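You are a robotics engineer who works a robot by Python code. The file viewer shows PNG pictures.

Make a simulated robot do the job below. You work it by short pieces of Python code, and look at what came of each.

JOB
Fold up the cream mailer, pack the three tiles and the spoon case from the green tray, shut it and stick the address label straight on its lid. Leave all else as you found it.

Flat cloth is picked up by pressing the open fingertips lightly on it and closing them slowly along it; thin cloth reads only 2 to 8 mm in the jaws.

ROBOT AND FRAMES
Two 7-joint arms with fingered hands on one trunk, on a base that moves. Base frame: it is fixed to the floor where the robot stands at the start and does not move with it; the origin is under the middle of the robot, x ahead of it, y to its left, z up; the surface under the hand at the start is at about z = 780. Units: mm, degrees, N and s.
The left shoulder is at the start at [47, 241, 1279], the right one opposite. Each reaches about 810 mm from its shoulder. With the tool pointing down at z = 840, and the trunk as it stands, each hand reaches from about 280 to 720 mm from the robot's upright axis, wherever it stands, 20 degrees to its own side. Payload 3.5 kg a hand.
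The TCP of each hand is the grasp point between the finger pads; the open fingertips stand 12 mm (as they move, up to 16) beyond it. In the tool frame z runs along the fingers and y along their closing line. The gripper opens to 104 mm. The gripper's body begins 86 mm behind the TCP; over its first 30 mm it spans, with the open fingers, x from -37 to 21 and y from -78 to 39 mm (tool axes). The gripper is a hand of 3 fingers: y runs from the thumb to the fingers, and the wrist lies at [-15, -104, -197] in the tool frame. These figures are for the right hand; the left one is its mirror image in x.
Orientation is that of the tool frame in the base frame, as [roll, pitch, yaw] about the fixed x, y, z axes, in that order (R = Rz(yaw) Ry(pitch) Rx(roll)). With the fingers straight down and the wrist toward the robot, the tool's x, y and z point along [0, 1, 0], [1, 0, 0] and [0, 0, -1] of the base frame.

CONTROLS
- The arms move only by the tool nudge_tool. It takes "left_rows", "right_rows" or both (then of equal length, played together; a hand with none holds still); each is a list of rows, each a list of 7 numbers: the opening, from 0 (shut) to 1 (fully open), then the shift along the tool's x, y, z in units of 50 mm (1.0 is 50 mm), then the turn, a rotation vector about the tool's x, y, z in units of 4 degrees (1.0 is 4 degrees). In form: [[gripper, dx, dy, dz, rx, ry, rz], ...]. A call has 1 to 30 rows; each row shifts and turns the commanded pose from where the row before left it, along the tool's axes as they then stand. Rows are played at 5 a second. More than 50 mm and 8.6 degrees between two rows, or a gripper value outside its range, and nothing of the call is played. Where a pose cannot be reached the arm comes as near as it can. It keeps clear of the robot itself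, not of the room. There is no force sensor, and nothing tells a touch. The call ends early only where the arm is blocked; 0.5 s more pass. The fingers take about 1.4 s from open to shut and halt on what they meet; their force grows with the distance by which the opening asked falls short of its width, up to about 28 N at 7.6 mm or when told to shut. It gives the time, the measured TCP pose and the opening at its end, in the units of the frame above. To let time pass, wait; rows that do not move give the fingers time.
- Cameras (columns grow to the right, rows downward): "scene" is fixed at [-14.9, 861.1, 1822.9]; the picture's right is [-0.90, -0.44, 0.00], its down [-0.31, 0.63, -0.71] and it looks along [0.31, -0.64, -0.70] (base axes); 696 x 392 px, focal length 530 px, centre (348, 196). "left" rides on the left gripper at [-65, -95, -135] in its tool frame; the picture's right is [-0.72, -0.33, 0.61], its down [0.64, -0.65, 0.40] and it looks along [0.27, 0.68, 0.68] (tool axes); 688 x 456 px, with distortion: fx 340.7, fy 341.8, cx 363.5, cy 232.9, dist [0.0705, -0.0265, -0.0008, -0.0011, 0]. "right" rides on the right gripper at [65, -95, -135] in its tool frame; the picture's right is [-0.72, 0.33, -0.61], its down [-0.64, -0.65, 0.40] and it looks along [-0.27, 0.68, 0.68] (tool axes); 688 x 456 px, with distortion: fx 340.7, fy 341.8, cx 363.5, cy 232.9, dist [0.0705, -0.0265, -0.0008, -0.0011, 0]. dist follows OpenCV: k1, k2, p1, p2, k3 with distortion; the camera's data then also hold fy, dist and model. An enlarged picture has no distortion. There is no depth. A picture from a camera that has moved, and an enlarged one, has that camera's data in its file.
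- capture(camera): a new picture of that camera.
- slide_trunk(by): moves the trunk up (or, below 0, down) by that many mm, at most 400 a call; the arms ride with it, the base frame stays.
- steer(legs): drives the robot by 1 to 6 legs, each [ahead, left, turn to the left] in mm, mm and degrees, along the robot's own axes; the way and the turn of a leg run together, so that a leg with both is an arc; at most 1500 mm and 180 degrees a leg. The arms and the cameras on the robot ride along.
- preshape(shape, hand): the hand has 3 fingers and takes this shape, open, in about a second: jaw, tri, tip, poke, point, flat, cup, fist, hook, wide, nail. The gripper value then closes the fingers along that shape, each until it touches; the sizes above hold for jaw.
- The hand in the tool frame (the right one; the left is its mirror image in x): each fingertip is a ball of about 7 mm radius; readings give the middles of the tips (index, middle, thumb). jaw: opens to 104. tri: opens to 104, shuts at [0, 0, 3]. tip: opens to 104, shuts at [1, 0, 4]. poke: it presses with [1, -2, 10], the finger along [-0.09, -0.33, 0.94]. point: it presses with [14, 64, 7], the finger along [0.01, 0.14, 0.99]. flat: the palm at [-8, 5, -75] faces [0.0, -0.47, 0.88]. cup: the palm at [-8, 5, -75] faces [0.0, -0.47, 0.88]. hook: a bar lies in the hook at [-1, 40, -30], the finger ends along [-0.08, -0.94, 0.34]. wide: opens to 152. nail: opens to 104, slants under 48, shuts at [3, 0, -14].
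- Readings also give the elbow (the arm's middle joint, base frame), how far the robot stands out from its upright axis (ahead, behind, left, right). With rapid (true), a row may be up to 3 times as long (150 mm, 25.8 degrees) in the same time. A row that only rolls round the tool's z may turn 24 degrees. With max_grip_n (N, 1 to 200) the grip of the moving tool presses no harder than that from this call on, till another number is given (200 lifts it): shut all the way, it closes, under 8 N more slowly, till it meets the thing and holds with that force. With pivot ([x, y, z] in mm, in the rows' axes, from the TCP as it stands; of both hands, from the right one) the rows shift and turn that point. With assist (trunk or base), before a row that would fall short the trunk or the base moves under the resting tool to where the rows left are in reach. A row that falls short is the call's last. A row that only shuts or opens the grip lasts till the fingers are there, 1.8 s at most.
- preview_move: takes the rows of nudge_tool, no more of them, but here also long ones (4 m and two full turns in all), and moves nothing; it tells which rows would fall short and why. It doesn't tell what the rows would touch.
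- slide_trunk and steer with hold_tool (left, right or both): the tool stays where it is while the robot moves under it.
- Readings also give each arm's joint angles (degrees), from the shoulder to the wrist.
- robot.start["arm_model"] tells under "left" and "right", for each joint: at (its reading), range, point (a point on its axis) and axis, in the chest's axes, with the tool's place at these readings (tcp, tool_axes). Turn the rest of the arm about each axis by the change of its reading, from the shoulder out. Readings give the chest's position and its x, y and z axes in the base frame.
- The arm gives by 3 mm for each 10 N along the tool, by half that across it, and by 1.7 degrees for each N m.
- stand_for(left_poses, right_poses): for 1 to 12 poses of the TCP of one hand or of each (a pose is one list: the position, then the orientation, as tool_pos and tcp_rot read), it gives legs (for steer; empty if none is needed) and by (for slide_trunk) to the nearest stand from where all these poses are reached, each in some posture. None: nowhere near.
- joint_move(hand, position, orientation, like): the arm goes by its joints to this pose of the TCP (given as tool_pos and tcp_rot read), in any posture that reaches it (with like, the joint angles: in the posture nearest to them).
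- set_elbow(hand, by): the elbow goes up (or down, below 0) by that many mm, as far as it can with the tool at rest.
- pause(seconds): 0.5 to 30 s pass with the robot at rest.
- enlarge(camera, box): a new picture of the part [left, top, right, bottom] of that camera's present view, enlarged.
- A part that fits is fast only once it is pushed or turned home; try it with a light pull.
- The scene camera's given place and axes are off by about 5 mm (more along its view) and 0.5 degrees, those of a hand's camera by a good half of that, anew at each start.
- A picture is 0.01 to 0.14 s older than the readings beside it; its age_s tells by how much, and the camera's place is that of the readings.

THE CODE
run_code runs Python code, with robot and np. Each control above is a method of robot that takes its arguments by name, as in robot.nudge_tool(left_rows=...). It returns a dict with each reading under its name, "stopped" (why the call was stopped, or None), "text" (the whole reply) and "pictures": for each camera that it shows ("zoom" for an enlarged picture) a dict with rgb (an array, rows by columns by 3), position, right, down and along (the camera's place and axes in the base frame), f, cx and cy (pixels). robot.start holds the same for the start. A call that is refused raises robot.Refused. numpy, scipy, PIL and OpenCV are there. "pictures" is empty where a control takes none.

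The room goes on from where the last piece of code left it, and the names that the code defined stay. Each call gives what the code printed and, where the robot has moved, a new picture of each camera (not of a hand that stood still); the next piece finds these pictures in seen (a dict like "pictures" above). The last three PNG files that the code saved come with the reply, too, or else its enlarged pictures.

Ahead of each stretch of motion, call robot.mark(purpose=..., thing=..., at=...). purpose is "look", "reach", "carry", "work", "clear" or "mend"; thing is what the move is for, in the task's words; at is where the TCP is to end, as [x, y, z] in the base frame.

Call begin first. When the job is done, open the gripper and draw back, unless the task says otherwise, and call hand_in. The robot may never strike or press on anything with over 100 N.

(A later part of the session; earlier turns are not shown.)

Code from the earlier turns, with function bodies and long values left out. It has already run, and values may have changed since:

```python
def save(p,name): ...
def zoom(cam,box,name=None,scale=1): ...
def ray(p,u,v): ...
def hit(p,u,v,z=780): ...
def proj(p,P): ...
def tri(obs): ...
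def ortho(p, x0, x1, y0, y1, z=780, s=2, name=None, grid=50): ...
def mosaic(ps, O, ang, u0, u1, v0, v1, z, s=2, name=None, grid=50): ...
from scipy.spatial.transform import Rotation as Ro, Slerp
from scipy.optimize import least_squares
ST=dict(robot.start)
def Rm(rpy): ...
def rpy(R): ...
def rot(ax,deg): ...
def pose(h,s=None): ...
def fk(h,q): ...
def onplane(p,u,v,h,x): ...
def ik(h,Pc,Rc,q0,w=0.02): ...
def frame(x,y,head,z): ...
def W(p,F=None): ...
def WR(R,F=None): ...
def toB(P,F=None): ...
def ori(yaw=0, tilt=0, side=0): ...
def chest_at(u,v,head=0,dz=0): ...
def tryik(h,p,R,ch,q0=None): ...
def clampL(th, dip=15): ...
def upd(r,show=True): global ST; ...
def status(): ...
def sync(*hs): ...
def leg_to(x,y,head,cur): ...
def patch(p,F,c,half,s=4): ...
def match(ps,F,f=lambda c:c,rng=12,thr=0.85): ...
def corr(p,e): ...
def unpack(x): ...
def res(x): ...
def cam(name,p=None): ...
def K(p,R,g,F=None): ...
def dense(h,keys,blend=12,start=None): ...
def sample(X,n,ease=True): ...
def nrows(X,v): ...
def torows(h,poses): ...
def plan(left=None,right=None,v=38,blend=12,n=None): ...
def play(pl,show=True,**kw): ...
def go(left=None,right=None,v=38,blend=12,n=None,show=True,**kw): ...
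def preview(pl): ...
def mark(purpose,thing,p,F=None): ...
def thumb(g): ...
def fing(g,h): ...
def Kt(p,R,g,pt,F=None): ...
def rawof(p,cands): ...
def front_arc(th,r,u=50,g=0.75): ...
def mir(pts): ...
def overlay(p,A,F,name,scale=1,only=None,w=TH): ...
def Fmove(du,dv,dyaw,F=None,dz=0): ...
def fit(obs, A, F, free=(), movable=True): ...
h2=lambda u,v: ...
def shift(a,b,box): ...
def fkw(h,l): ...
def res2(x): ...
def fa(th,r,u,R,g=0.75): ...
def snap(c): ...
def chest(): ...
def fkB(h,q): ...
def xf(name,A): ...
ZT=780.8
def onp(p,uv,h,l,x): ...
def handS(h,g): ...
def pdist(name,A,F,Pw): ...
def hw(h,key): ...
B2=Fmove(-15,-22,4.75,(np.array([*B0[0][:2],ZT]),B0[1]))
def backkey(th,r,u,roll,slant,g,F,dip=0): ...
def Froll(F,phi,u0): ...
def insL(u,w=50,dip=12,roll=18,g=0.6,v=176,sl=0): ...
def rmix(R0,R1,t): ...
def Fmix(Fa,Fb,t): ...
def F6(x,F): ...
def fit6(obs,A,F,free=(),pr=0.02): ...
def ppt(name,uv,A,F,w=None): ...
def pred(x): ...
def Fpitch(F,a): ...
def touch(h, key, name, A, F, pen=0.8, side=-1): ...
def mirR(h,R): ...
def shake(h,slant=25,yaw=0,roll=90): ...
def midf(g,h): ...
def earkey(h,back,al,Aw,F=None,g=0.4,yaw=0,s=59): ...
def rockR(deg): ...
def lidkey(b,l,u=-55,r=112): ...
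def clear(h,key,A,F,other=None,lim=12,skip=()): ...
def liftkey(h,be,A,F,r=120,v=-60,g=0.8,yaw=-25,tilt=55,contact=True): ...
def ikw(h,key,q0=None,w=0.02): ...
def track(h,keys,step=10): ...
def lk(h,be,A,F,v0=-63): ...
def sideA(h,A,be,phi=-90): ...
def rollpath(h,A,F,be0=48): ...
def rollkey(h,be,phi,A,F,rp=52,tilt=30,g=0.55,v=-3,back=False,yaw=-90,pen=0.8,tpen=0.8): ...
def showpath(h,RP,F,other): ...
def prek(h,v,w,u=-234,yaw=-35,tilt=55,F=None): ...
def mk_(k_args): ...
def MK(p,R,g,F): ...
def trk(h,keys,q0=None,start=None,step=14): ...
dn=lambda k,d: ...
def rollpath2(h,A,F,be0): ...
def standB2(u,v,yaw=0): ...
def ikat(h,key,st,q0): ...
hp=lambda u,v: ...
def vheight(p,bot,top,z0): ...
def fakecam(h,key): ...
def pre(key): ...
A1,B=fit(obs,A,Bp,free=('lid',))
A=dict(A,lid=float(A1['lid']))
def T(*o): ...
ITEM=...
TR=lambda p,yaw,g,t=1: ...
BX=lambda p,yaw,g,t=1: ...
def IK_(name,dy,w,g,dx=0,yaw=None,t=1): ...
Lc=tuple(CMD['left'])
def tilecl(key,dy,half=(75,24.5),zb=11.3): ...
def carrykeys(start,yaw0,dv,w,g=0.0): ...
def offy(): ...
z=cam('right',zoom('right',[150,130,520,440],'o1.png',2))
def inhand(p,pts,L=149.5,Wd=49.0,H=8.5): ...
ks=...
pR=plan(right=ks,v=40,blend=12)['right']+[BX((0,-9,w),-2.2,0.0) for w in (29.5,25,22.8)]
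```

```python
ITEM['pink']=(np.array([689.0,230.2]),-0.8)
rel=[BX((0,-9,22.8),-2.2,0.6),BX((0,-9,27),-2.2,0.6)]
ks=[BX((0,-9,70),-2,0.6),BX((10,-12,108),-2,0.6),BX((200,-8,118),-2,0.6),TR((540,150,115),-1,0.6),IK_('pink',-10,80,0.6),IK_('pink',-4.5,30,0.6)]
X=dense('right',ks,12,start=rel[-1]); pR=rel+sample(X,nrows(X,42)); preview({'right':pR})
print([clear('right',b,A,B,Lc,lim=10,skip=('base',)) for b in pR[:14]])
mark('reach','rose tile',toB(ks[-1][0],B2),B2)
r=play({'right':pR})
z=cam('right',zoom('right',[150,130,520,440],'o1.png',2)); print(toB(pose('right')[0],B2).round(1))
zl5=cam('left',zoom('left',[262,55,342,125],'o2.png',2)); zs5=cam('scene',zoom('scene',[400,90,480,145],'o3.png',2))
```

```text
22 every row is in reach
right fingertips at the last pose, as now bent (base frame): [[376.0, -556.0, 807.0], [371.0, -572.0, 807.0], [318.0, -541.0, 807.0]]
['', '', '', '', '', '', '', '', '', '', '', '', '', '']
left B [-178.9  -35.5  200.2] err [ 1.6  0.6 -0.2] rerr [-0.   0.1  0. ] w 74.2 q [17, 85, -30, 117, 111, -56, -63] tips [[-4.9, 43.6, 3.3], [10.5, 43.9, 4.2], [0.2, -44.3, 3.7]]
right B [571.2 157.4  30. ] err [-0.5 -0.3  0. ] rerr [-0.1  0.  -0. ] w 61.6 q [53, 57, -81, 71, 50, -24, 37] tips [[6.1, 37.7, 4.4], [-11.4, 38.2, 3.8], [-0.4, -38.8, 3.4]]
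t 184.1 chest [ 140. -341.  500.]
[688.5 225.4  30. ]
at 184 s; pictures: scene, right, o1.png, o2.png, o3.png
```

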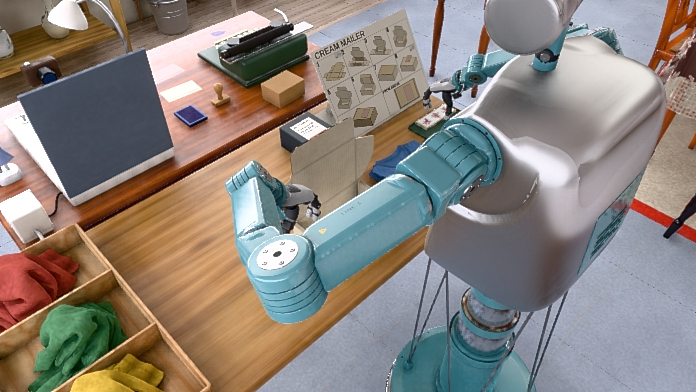

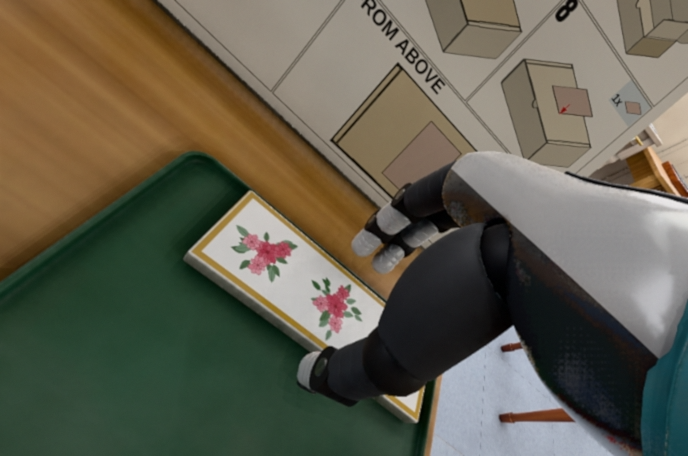

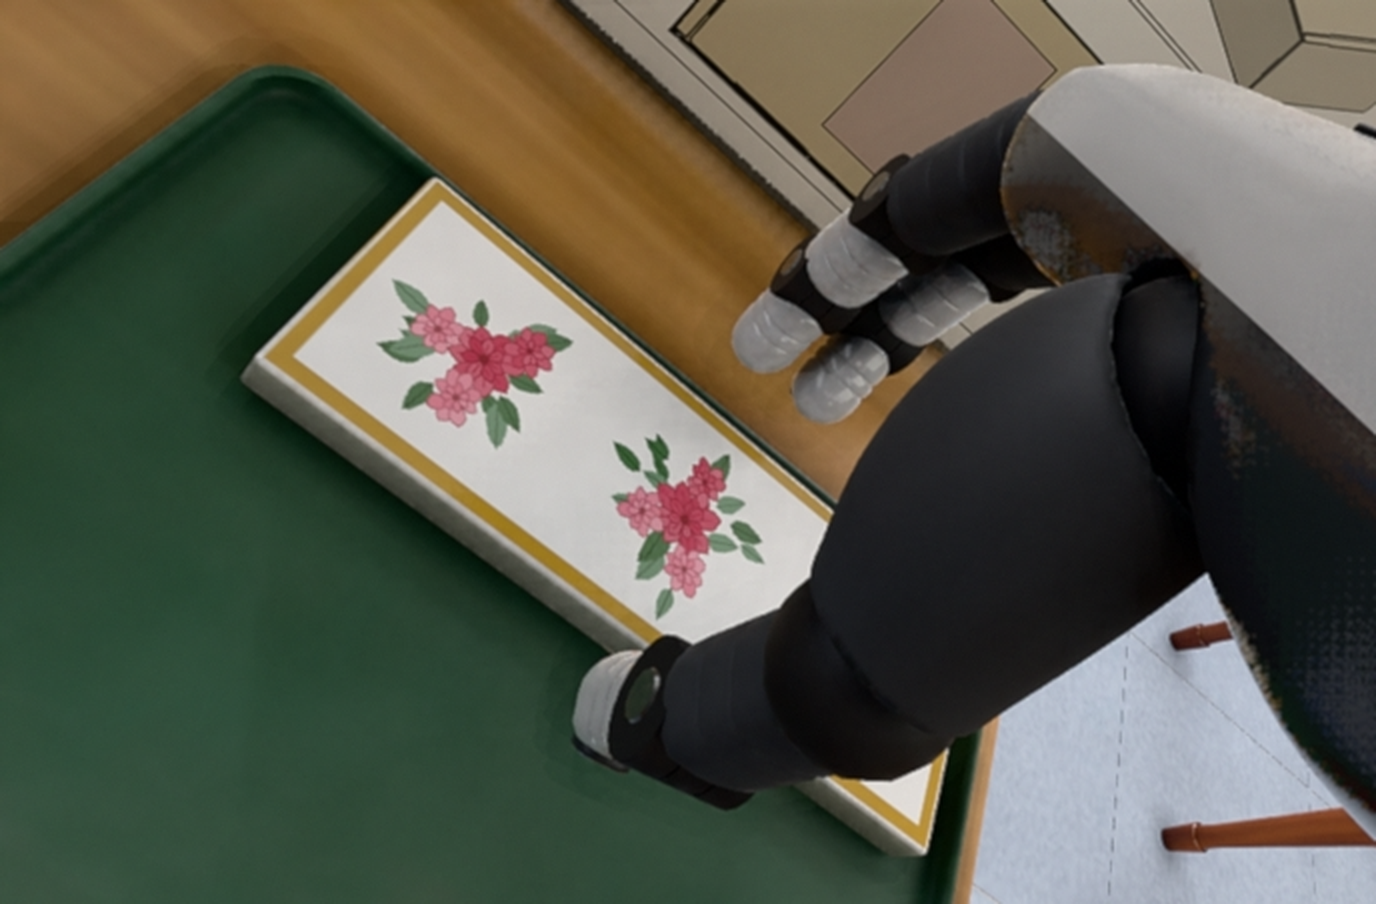

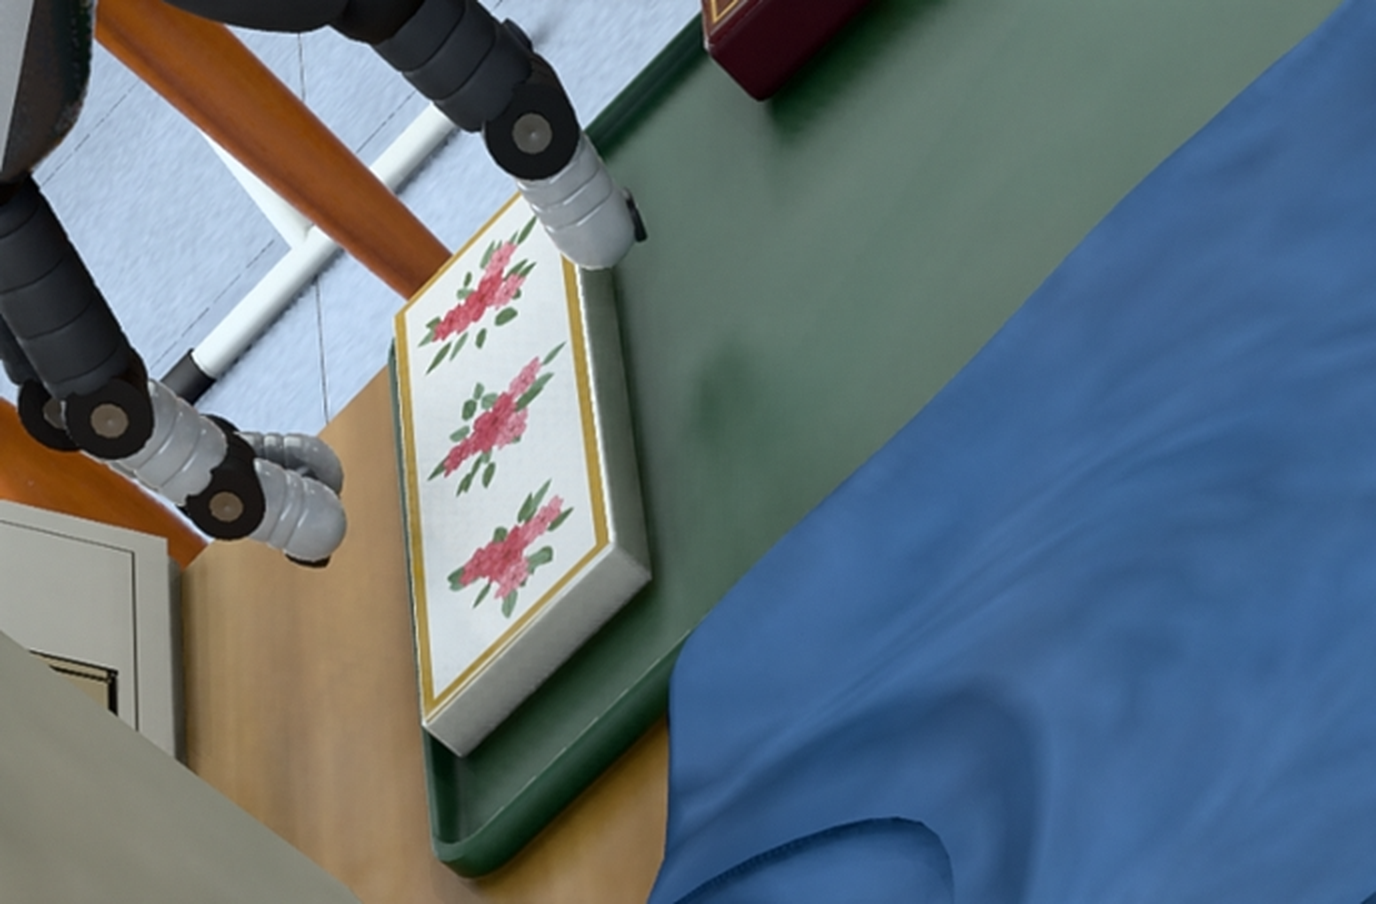

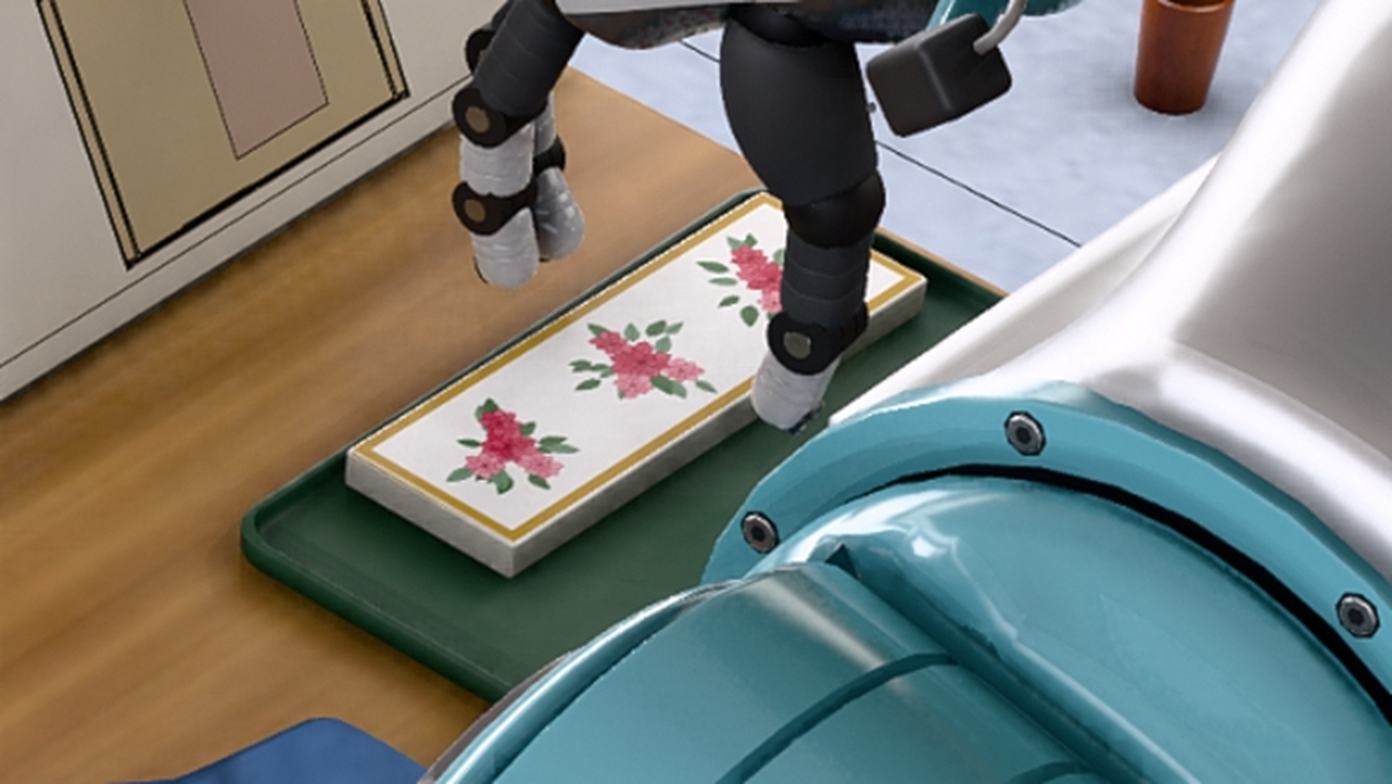

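```python
ks=[IK_('pink',dy,w,g) for dy,w,g in [(-4.5,22.5,.6),(-4.9,19.3,.6),(-8.9,19.0,.6),(-12.9,17.6,.6),(-15.9,15.4,.6),(-18.9,14.5,.6)]]
mark('reach','rose tile',toB(ks[-1][0],B2),B2)
r=play({'right':ks}); print(toB(pose('right')[0],B2).round(1))
zl5=cam('left',zoom('left',[262,55,342,125],'o2.png',2))
z=cam('right',zoom('right',[150,130,520,440],'o1.png',2))
```

```text
left B [-178.9  -35.6  200.1] err [ 1.6  0.5 -0.3] rerr [0. 0. 0.] w 74.2 q [17, 85, -30, 118, 111, -56, -63] tips [[-4.9, 43.6, 3.3], [10.5, 43.9, 4.2], [0.2, -44.3, 3.7]]
right B [571.2 143.5  15.2] err [-0.2  0.1  0.7] rerr [-0.  0. -0.] w 62.0 q [51, 58, -82, 72, 45, -22, 43] tips [[6.1, 37.7, 4.4], [-11.2, 37.4, 3.9], [-0.4, -38.8, 3.4]]
t 186.0 chest [ 140. -341.  500.]
[688.6 211.4  15.2]
at 186 s; pictures: scene, right, o2.png, o1.png
```

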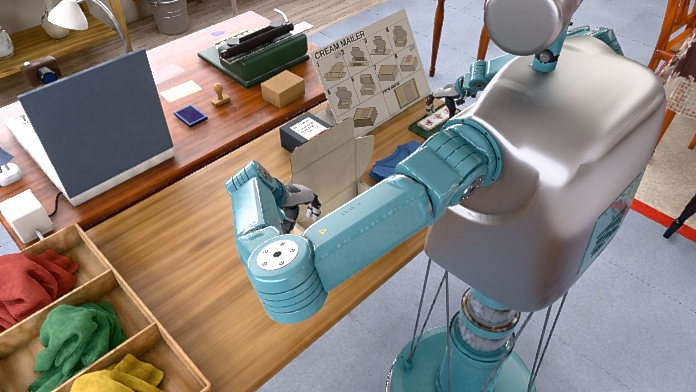

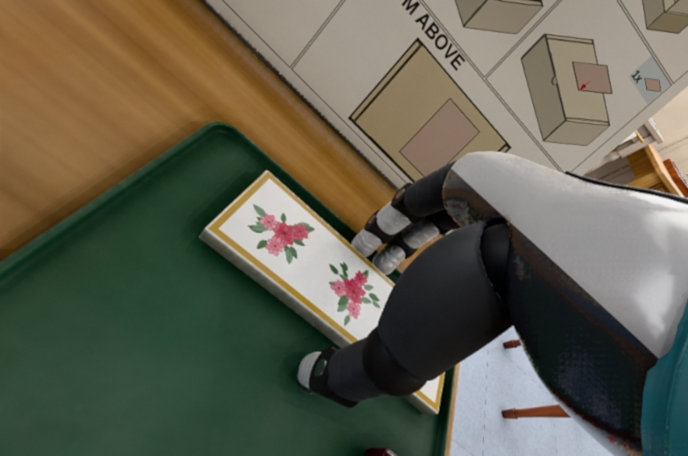

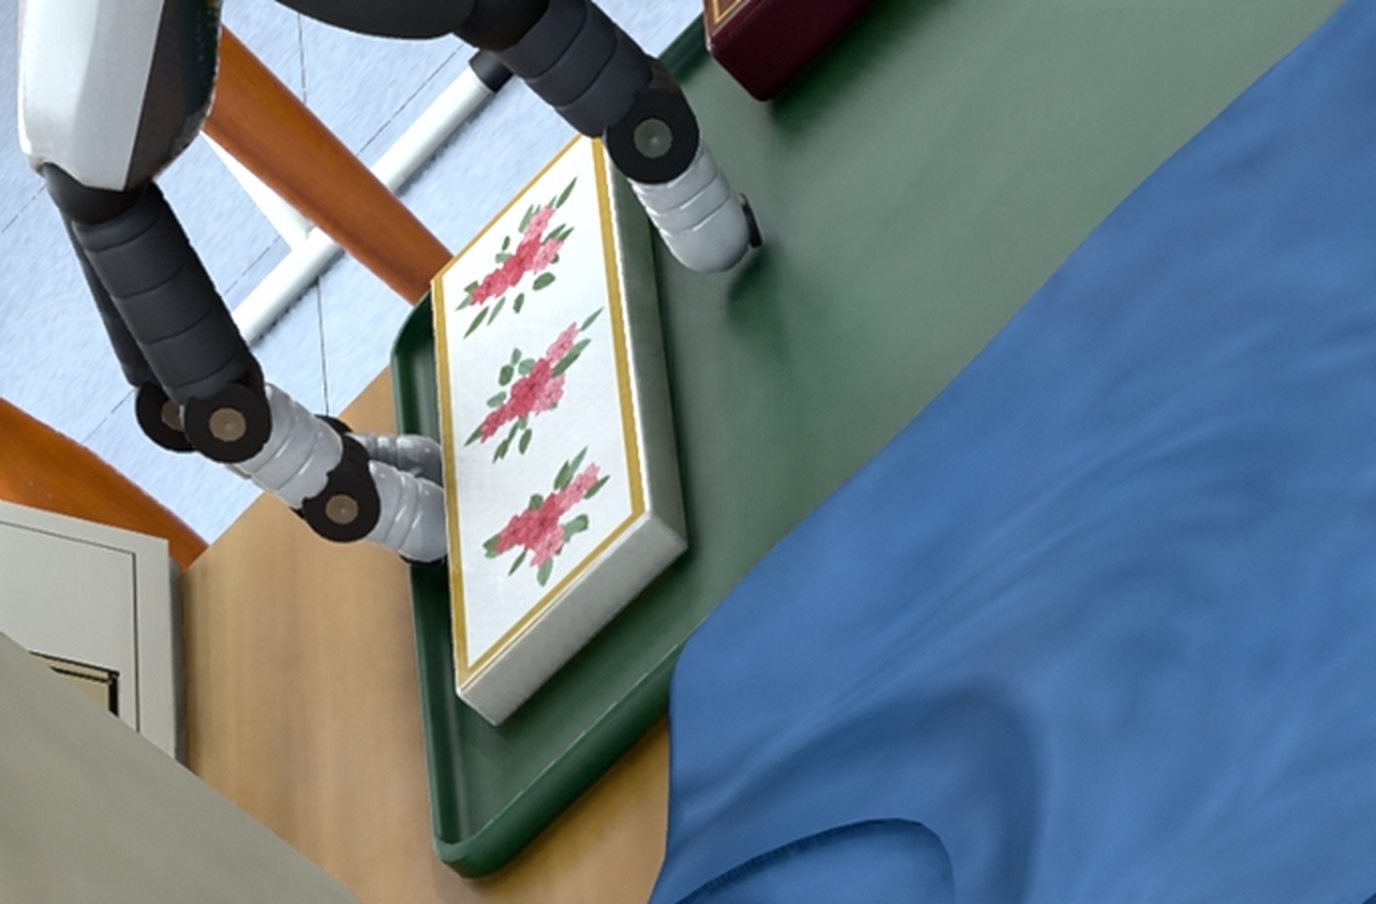

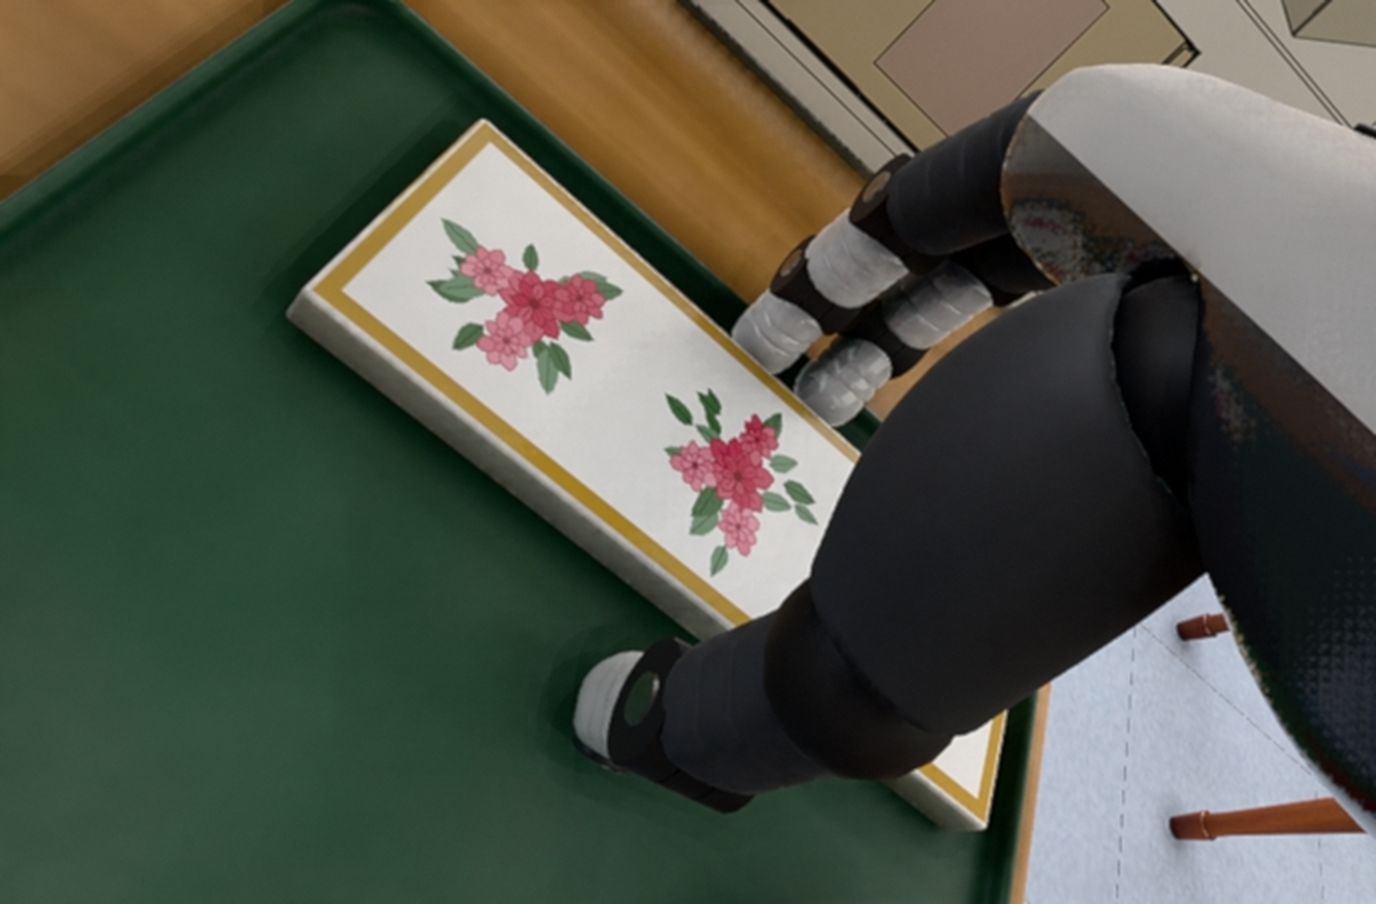

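```python
play({'right':[IK_('pink',-18.9,14.5,0.0)]},False); print(ST['right_width'],ST['right_fingertips'])
mark('carry','rose tile',(0,-12,32),B)
r=play({'right':[IK_('pink',-18.9-d,w,0.0) for d,w in [(0,14.6),(0,15.5),(0,19),(1,28),(4,42)]]})
z=cam('right',zoom('right',[150,130,520,440],'o1.png',2)); print(offy())
```

```text
58.4 [[6.3, 40.8, 5.1], [-10.8, 36.2, 4.9], [-0.6, -32.1, 2.4]]
left B [-178.9  -35.4  200.1] err [ 1.5  0.7 -0.3] rerr [-0.   0.1  0. ] w 74.2 q [17, 85, -30, 118, 111, -56, -63] tips [[-4.9, 43.6, 3.3], [10.5, 43.9, 4.2], [0.2, -44.3, 3.7]]
right B [570.2 138.6  42. ] err [-1.1 -0.8  0. ] rerr [-0.   0.   0.1] w 35.7 q [52, 62, -81, 79, 46, -25, 43] tips [[5.6, 30.5, 3.8], [-10.9, 27.3, 4.2], [0.3, -19.0, 2.6]]
t 189.0 chest [ 140. -340.  500.]
5.199999999999999
at 190 s; pictures: scene, right, o1.png
```

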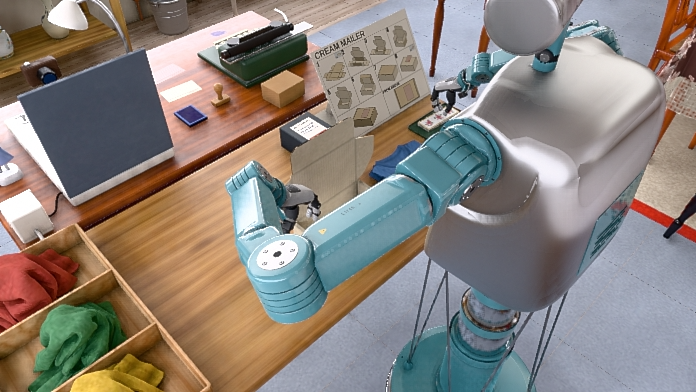

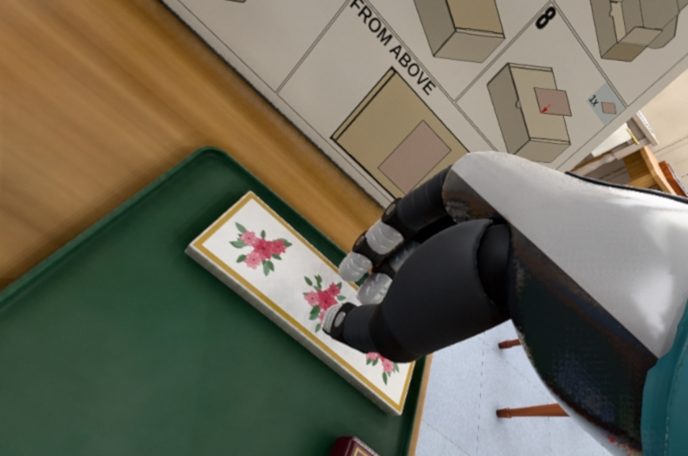

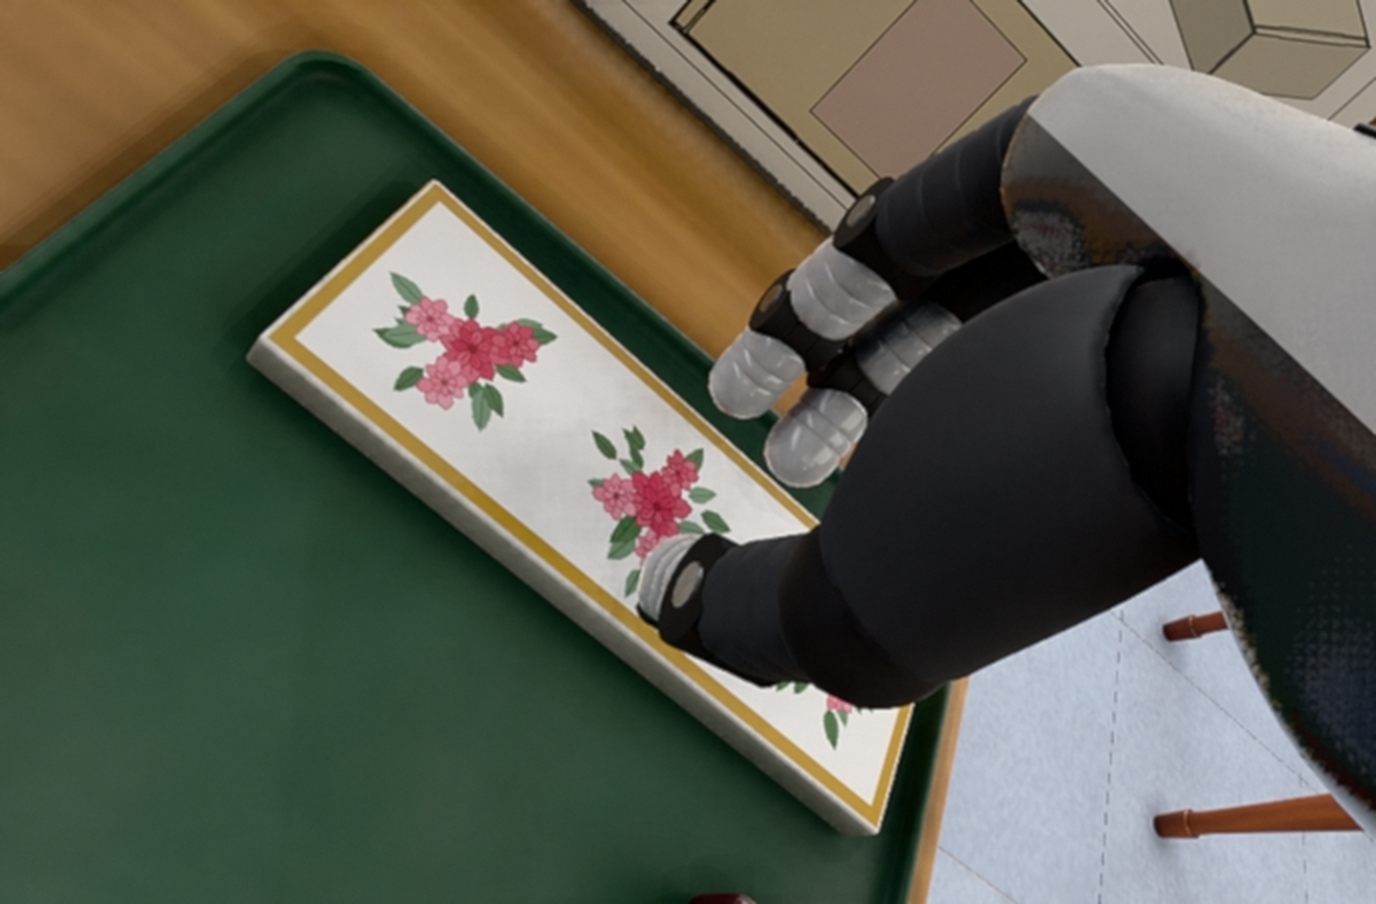

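```python
c=[toB(hit(z,*h2(*p),ZT+12.3),B2) for p in [(434,179),(262,336),(880,825)]]; print(np.round(c,1))
ctr=(c[0]+c[2])[:2]/2; yw=np.degrees(np.arctan2(*(c[2]-c[1])[[1,0]])); print(ctr,yw)
print('rim',[toB(hit(z,*h2(*p),ZT+8.6),B2).round(1) for p in [(560,240),(556,246),(690,352),(686,358)]])
```

```text
[[614.7 248.6  12.3]
 [612.  199.5  12.3]
 [761.7 192.2  12.3]]
[688.2081299  220.38957449] -2.808486423951139
rim [array([642.2, 260.8,   8.6]), array([642.3, 258.7,   8.6]), array([680.7, 259.9,   8.6]), array([680.5, 257.7,   8.6])]
at 190 s; pictures: none, as the robot has not moved
```

```python
ITEM['pink']=(np.array([688.5,218.7]),-2.5)
ks=[IK_('pink',dy,w,g) for dy,w,g in [(-7,38,.5),(-4,28,.58),(-3.5,21,.58),(-4,17.6,.58),(-8,15.5,.58),(-13,14.8,.58),(-16.5,14.6,.58),(-13,14.6,.51)]]
mark('mend','rose tile',toB(ks[-1][0],B2),B2)
play({'right':ks},False); print(toB(pose('right')[0],B2).round(1),ST['right_fingertips'])
r=play({'right':[IK_('pink',-13,14.6,0.0)]*3})
z=cam('right',zoom('right',[150,130,520,440],'o1.png',2)); print(offy())
```

```text
[687.5 203.4  15.6] [[5.9, 31.3, 3.4], [-10.6, 32.7, 3.9], [-0.3, -27.9, 3.3]]
left B [-179.   -35.8  200.2] err [ 1.5  0.4 -0.2] rerr [0. 0. 0.] w 74.2 q [17, 85, -30, 118, 111, -56, -63] tips [[-4.9, 43.6, 3.3], [10.5, 43.9, 4.2], [0.2, -44.3, 3.7]]
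right B [569.5 135.7  15.7] err [-1.  -2.1  1.1] rerr [-0.3  0.1  0.2] w 44.8 q [48, 59, -79, 75, 41, -24, 47] tips [[6.3, 29.7, 3.7], [-10.9, 30.8, 3.8], [0.3, -28.9, 2.7]]
t 193.2 chest [ 139. -341.  500.]
0.9250000000000007
at 193 s; pictures: scene, right, o1.png
```

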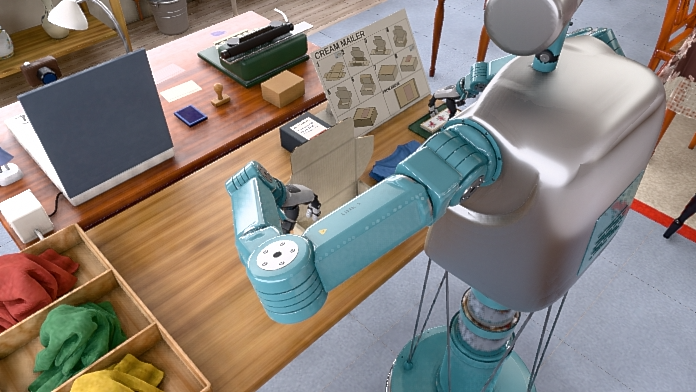

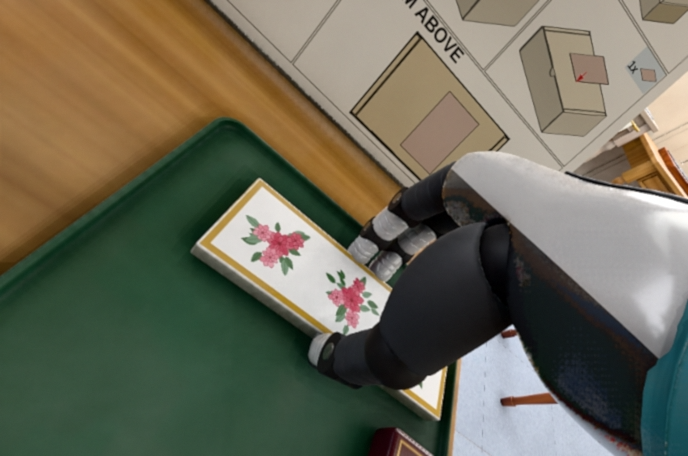

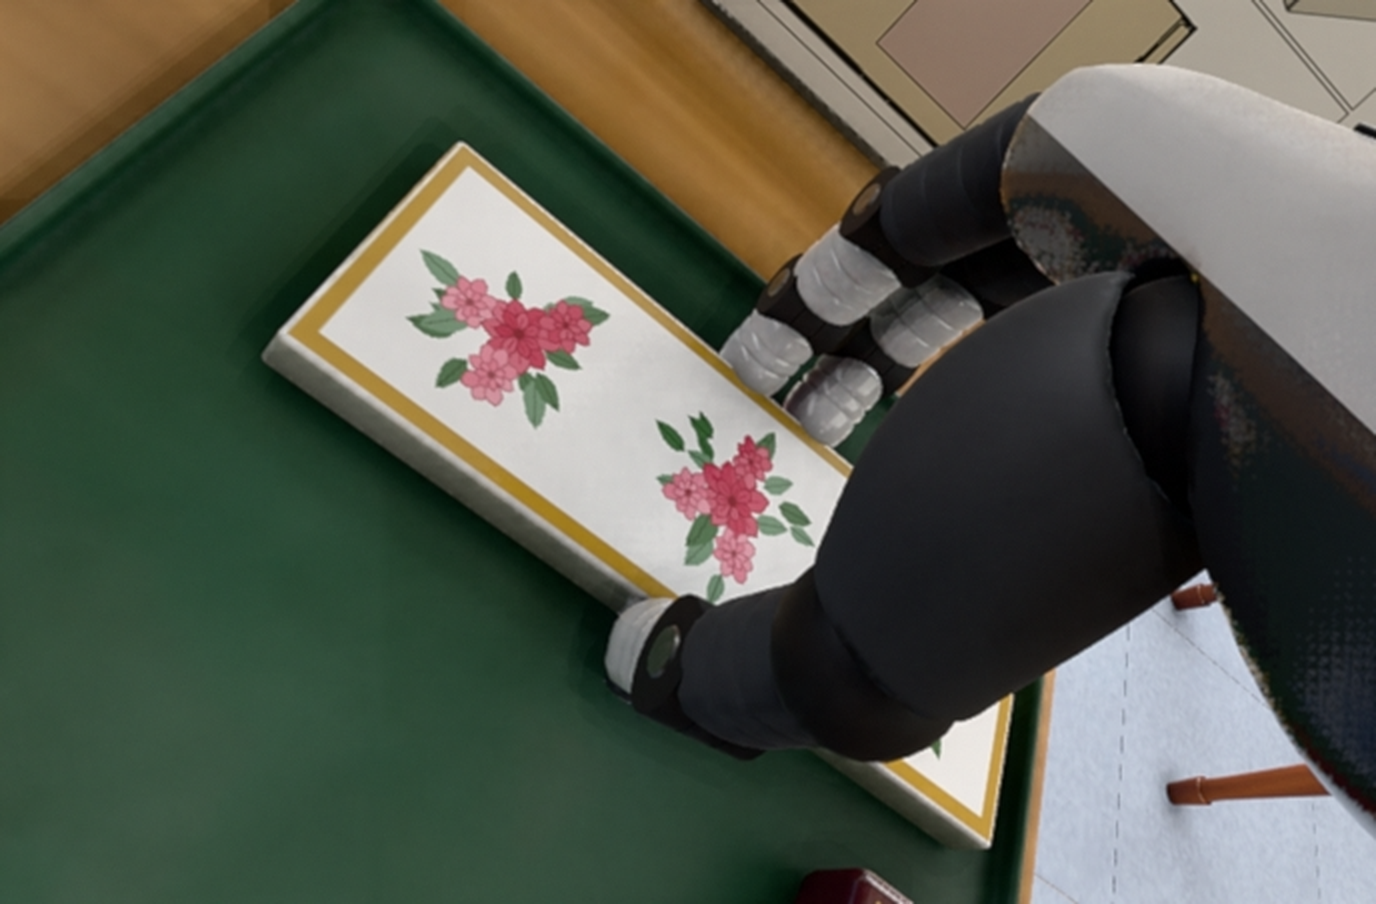

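```python
mark('carry','rose tile',(0,-9,32),B)
r=play({'right':[IK_('pink',-14-d,w,0.0) for d,w in [(0,15.8),(0,19),(1,28),(3,42)]]})
z=cam('right',zoom('right',[150,130,520,440],'o1.png',2)); print(offy())
```

```text
left B [-178.8  -35.4  200.1] err [ 1.6  0.8 -0.3] rerr [-0.   0.1  0. ] w 74.2 q [17, 85, -30, 118, 111, -56, -63] tips [[-4.9, 43.6, 3.3], [10.5, 43.9, 4.2], [0.2, -44.3, 3.7]]
right B [570.3 134.3  41.6] err [-0.   0.5 -0.4] rerr [-0.1  0.1  0.2] w 44.3 q [49, 63, -78, 81, 42, -27, 47] tips [[6.3, 29.7, 3.7], [-10.9, 30.8, 3.8], [0.3, -28.9, 2.7]]
t 194.4 chest [ 140. -340.  500.]
0.9250000000000007
at 194 s; pictures: scene, right, o1.png
```

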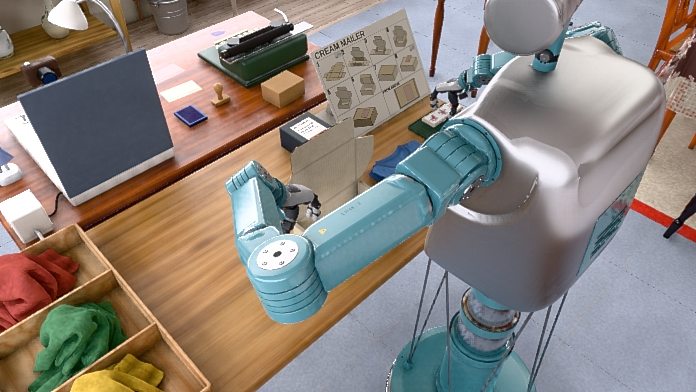

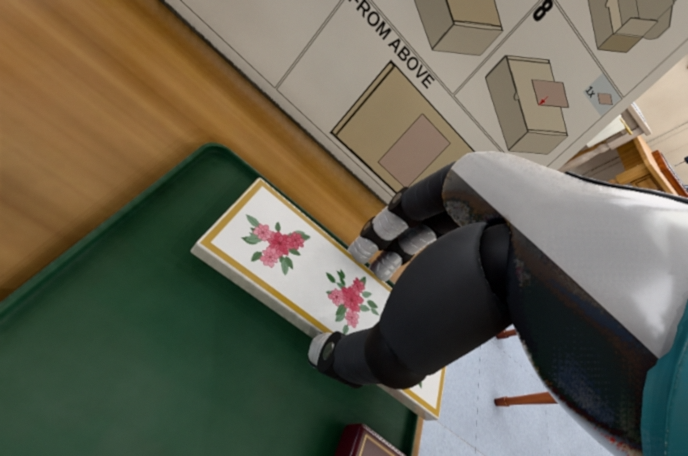

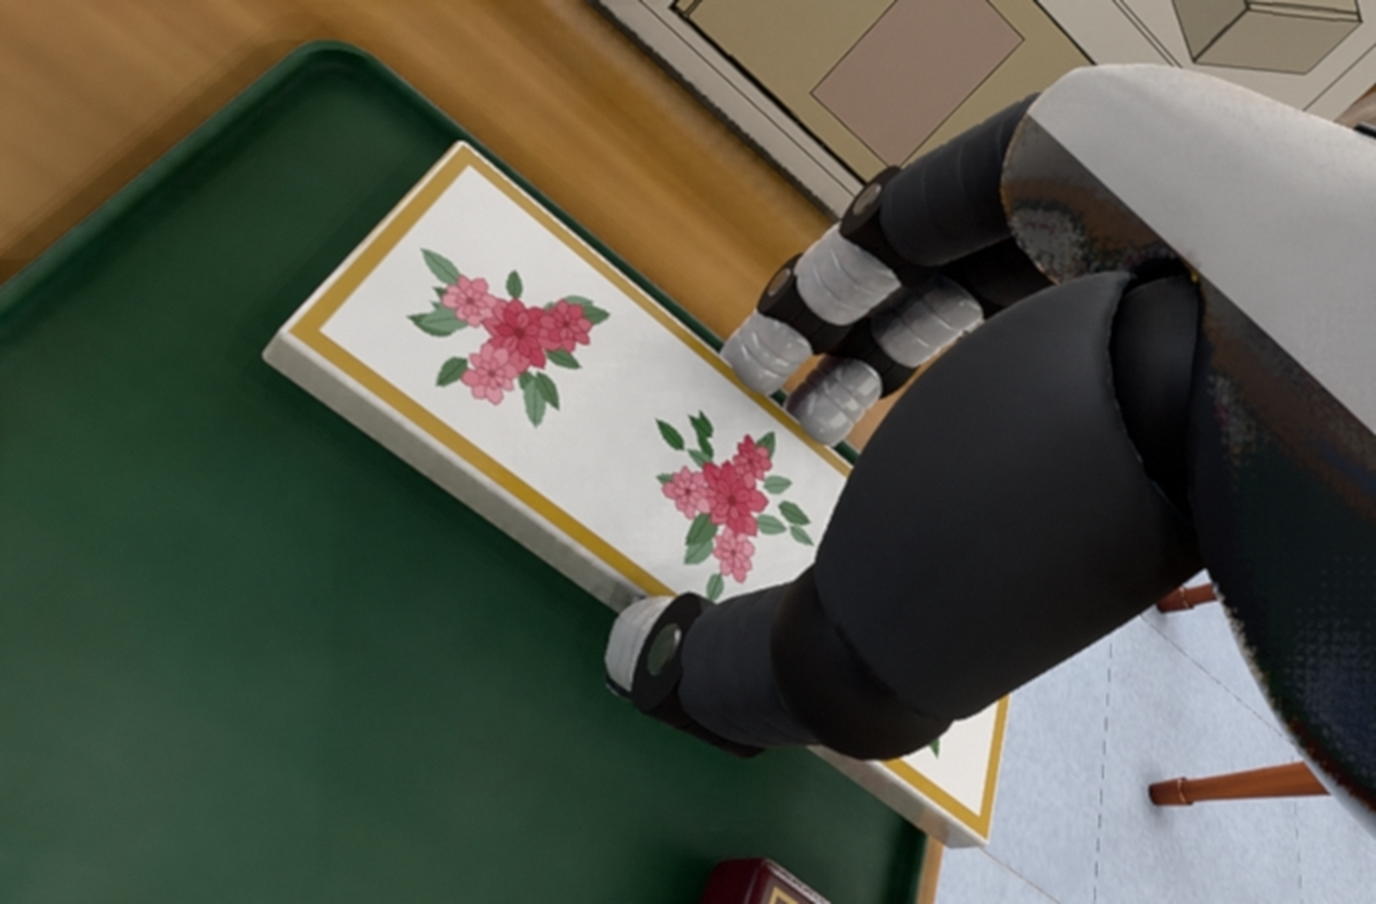

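```python
xp=inhand(z,[((1,1,-1),(461,141)),((1,-1,-1),(279,333)),((-1,-1,-1),(989,839)),((1,-1,1),(262,357)),((-1,-1,1),(951,847))])
yw=-0.9+xp[5]; ux=xp[0]-0.9; vy=-9.5-(xp[1]-2.2); print(yw,ux,vy)
ks=[IK_('pink',-35,88,0.0),TR((520,105,126),-2,0.0),BX((230,-8,124),yw,0.0),BX((50,-14,116),yw,0.0),BX((ux,vy-1,100),yw,0.0),BX((ux,vy,46),yw,0.0)]
pR=plan(right=ks,v=40,blend=12)['right']+[BX((ux,vy,w),yw,0.0) for w in (38.5,34,31.7)]
print([clear('right',(b[0],b[1],0.5),A,B,Lc,lim=10,skip=('base',)) for b in pR[6:]],[tilecl(b,0)[0] for b in pR[6:]]); preview({'right':pR})
mark('carry','rose tile',(ux,vy,32),B)
r=play({'right':pR})
z2=zoom('left',[320,130,500,300],'o1.png',2)
zl6=cam('left',zoom('left',[265,0,405,125],'o2.png',2))
```

```text
centre [-0.4  4.   7.3] rot [ 1.   0.5 -1.5] bottom z 11.5 res 0.6
-2.4020809188717513 -1.317549298009867 -11.32824478739302
['', '', '', '', '', '', '', '', '', '', '', '', '', '', '', '', ''] [164, 128, 96, 70, 57, 40, 32, 29, 28, 25, 20, 30, 30, 30, 30, 30, 30]
23 every row is in reach
right fingertips at the last pose, as now bent (base frame): [[402.0, 40.0, 808.0], [397.0, 24.0, 808.0], [345.0, 56.0, 808.0]]
left B [-179.6  -35.3  199.7] err [ 0.9  0.8 -0.7] rerr [-0.   0.1  0. ] w 74.2 q [17, 85, -30, 117, 111, -56, -63] tips [[-4.9, 43.6, 3.3], [10.5, 43.9, 4.2], [0.2, -44.3, 3.7]]
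right B [ -2.3 -10.3  34.7] err [-1.  1.  3.] rerr [ 0.   0.2 -0.2] w 44.3 q [41, -14, -90, 72, -1, -87, 92] tips [[6.3, 29.7, 3.7], [-10.9, 30.8, 3.8], [0.3, -28.9, 2.7]]
t 199.3 chest [ 140. -342.  501.]
at 199 s; pictures: scene, right, o1.png, o2.png
```

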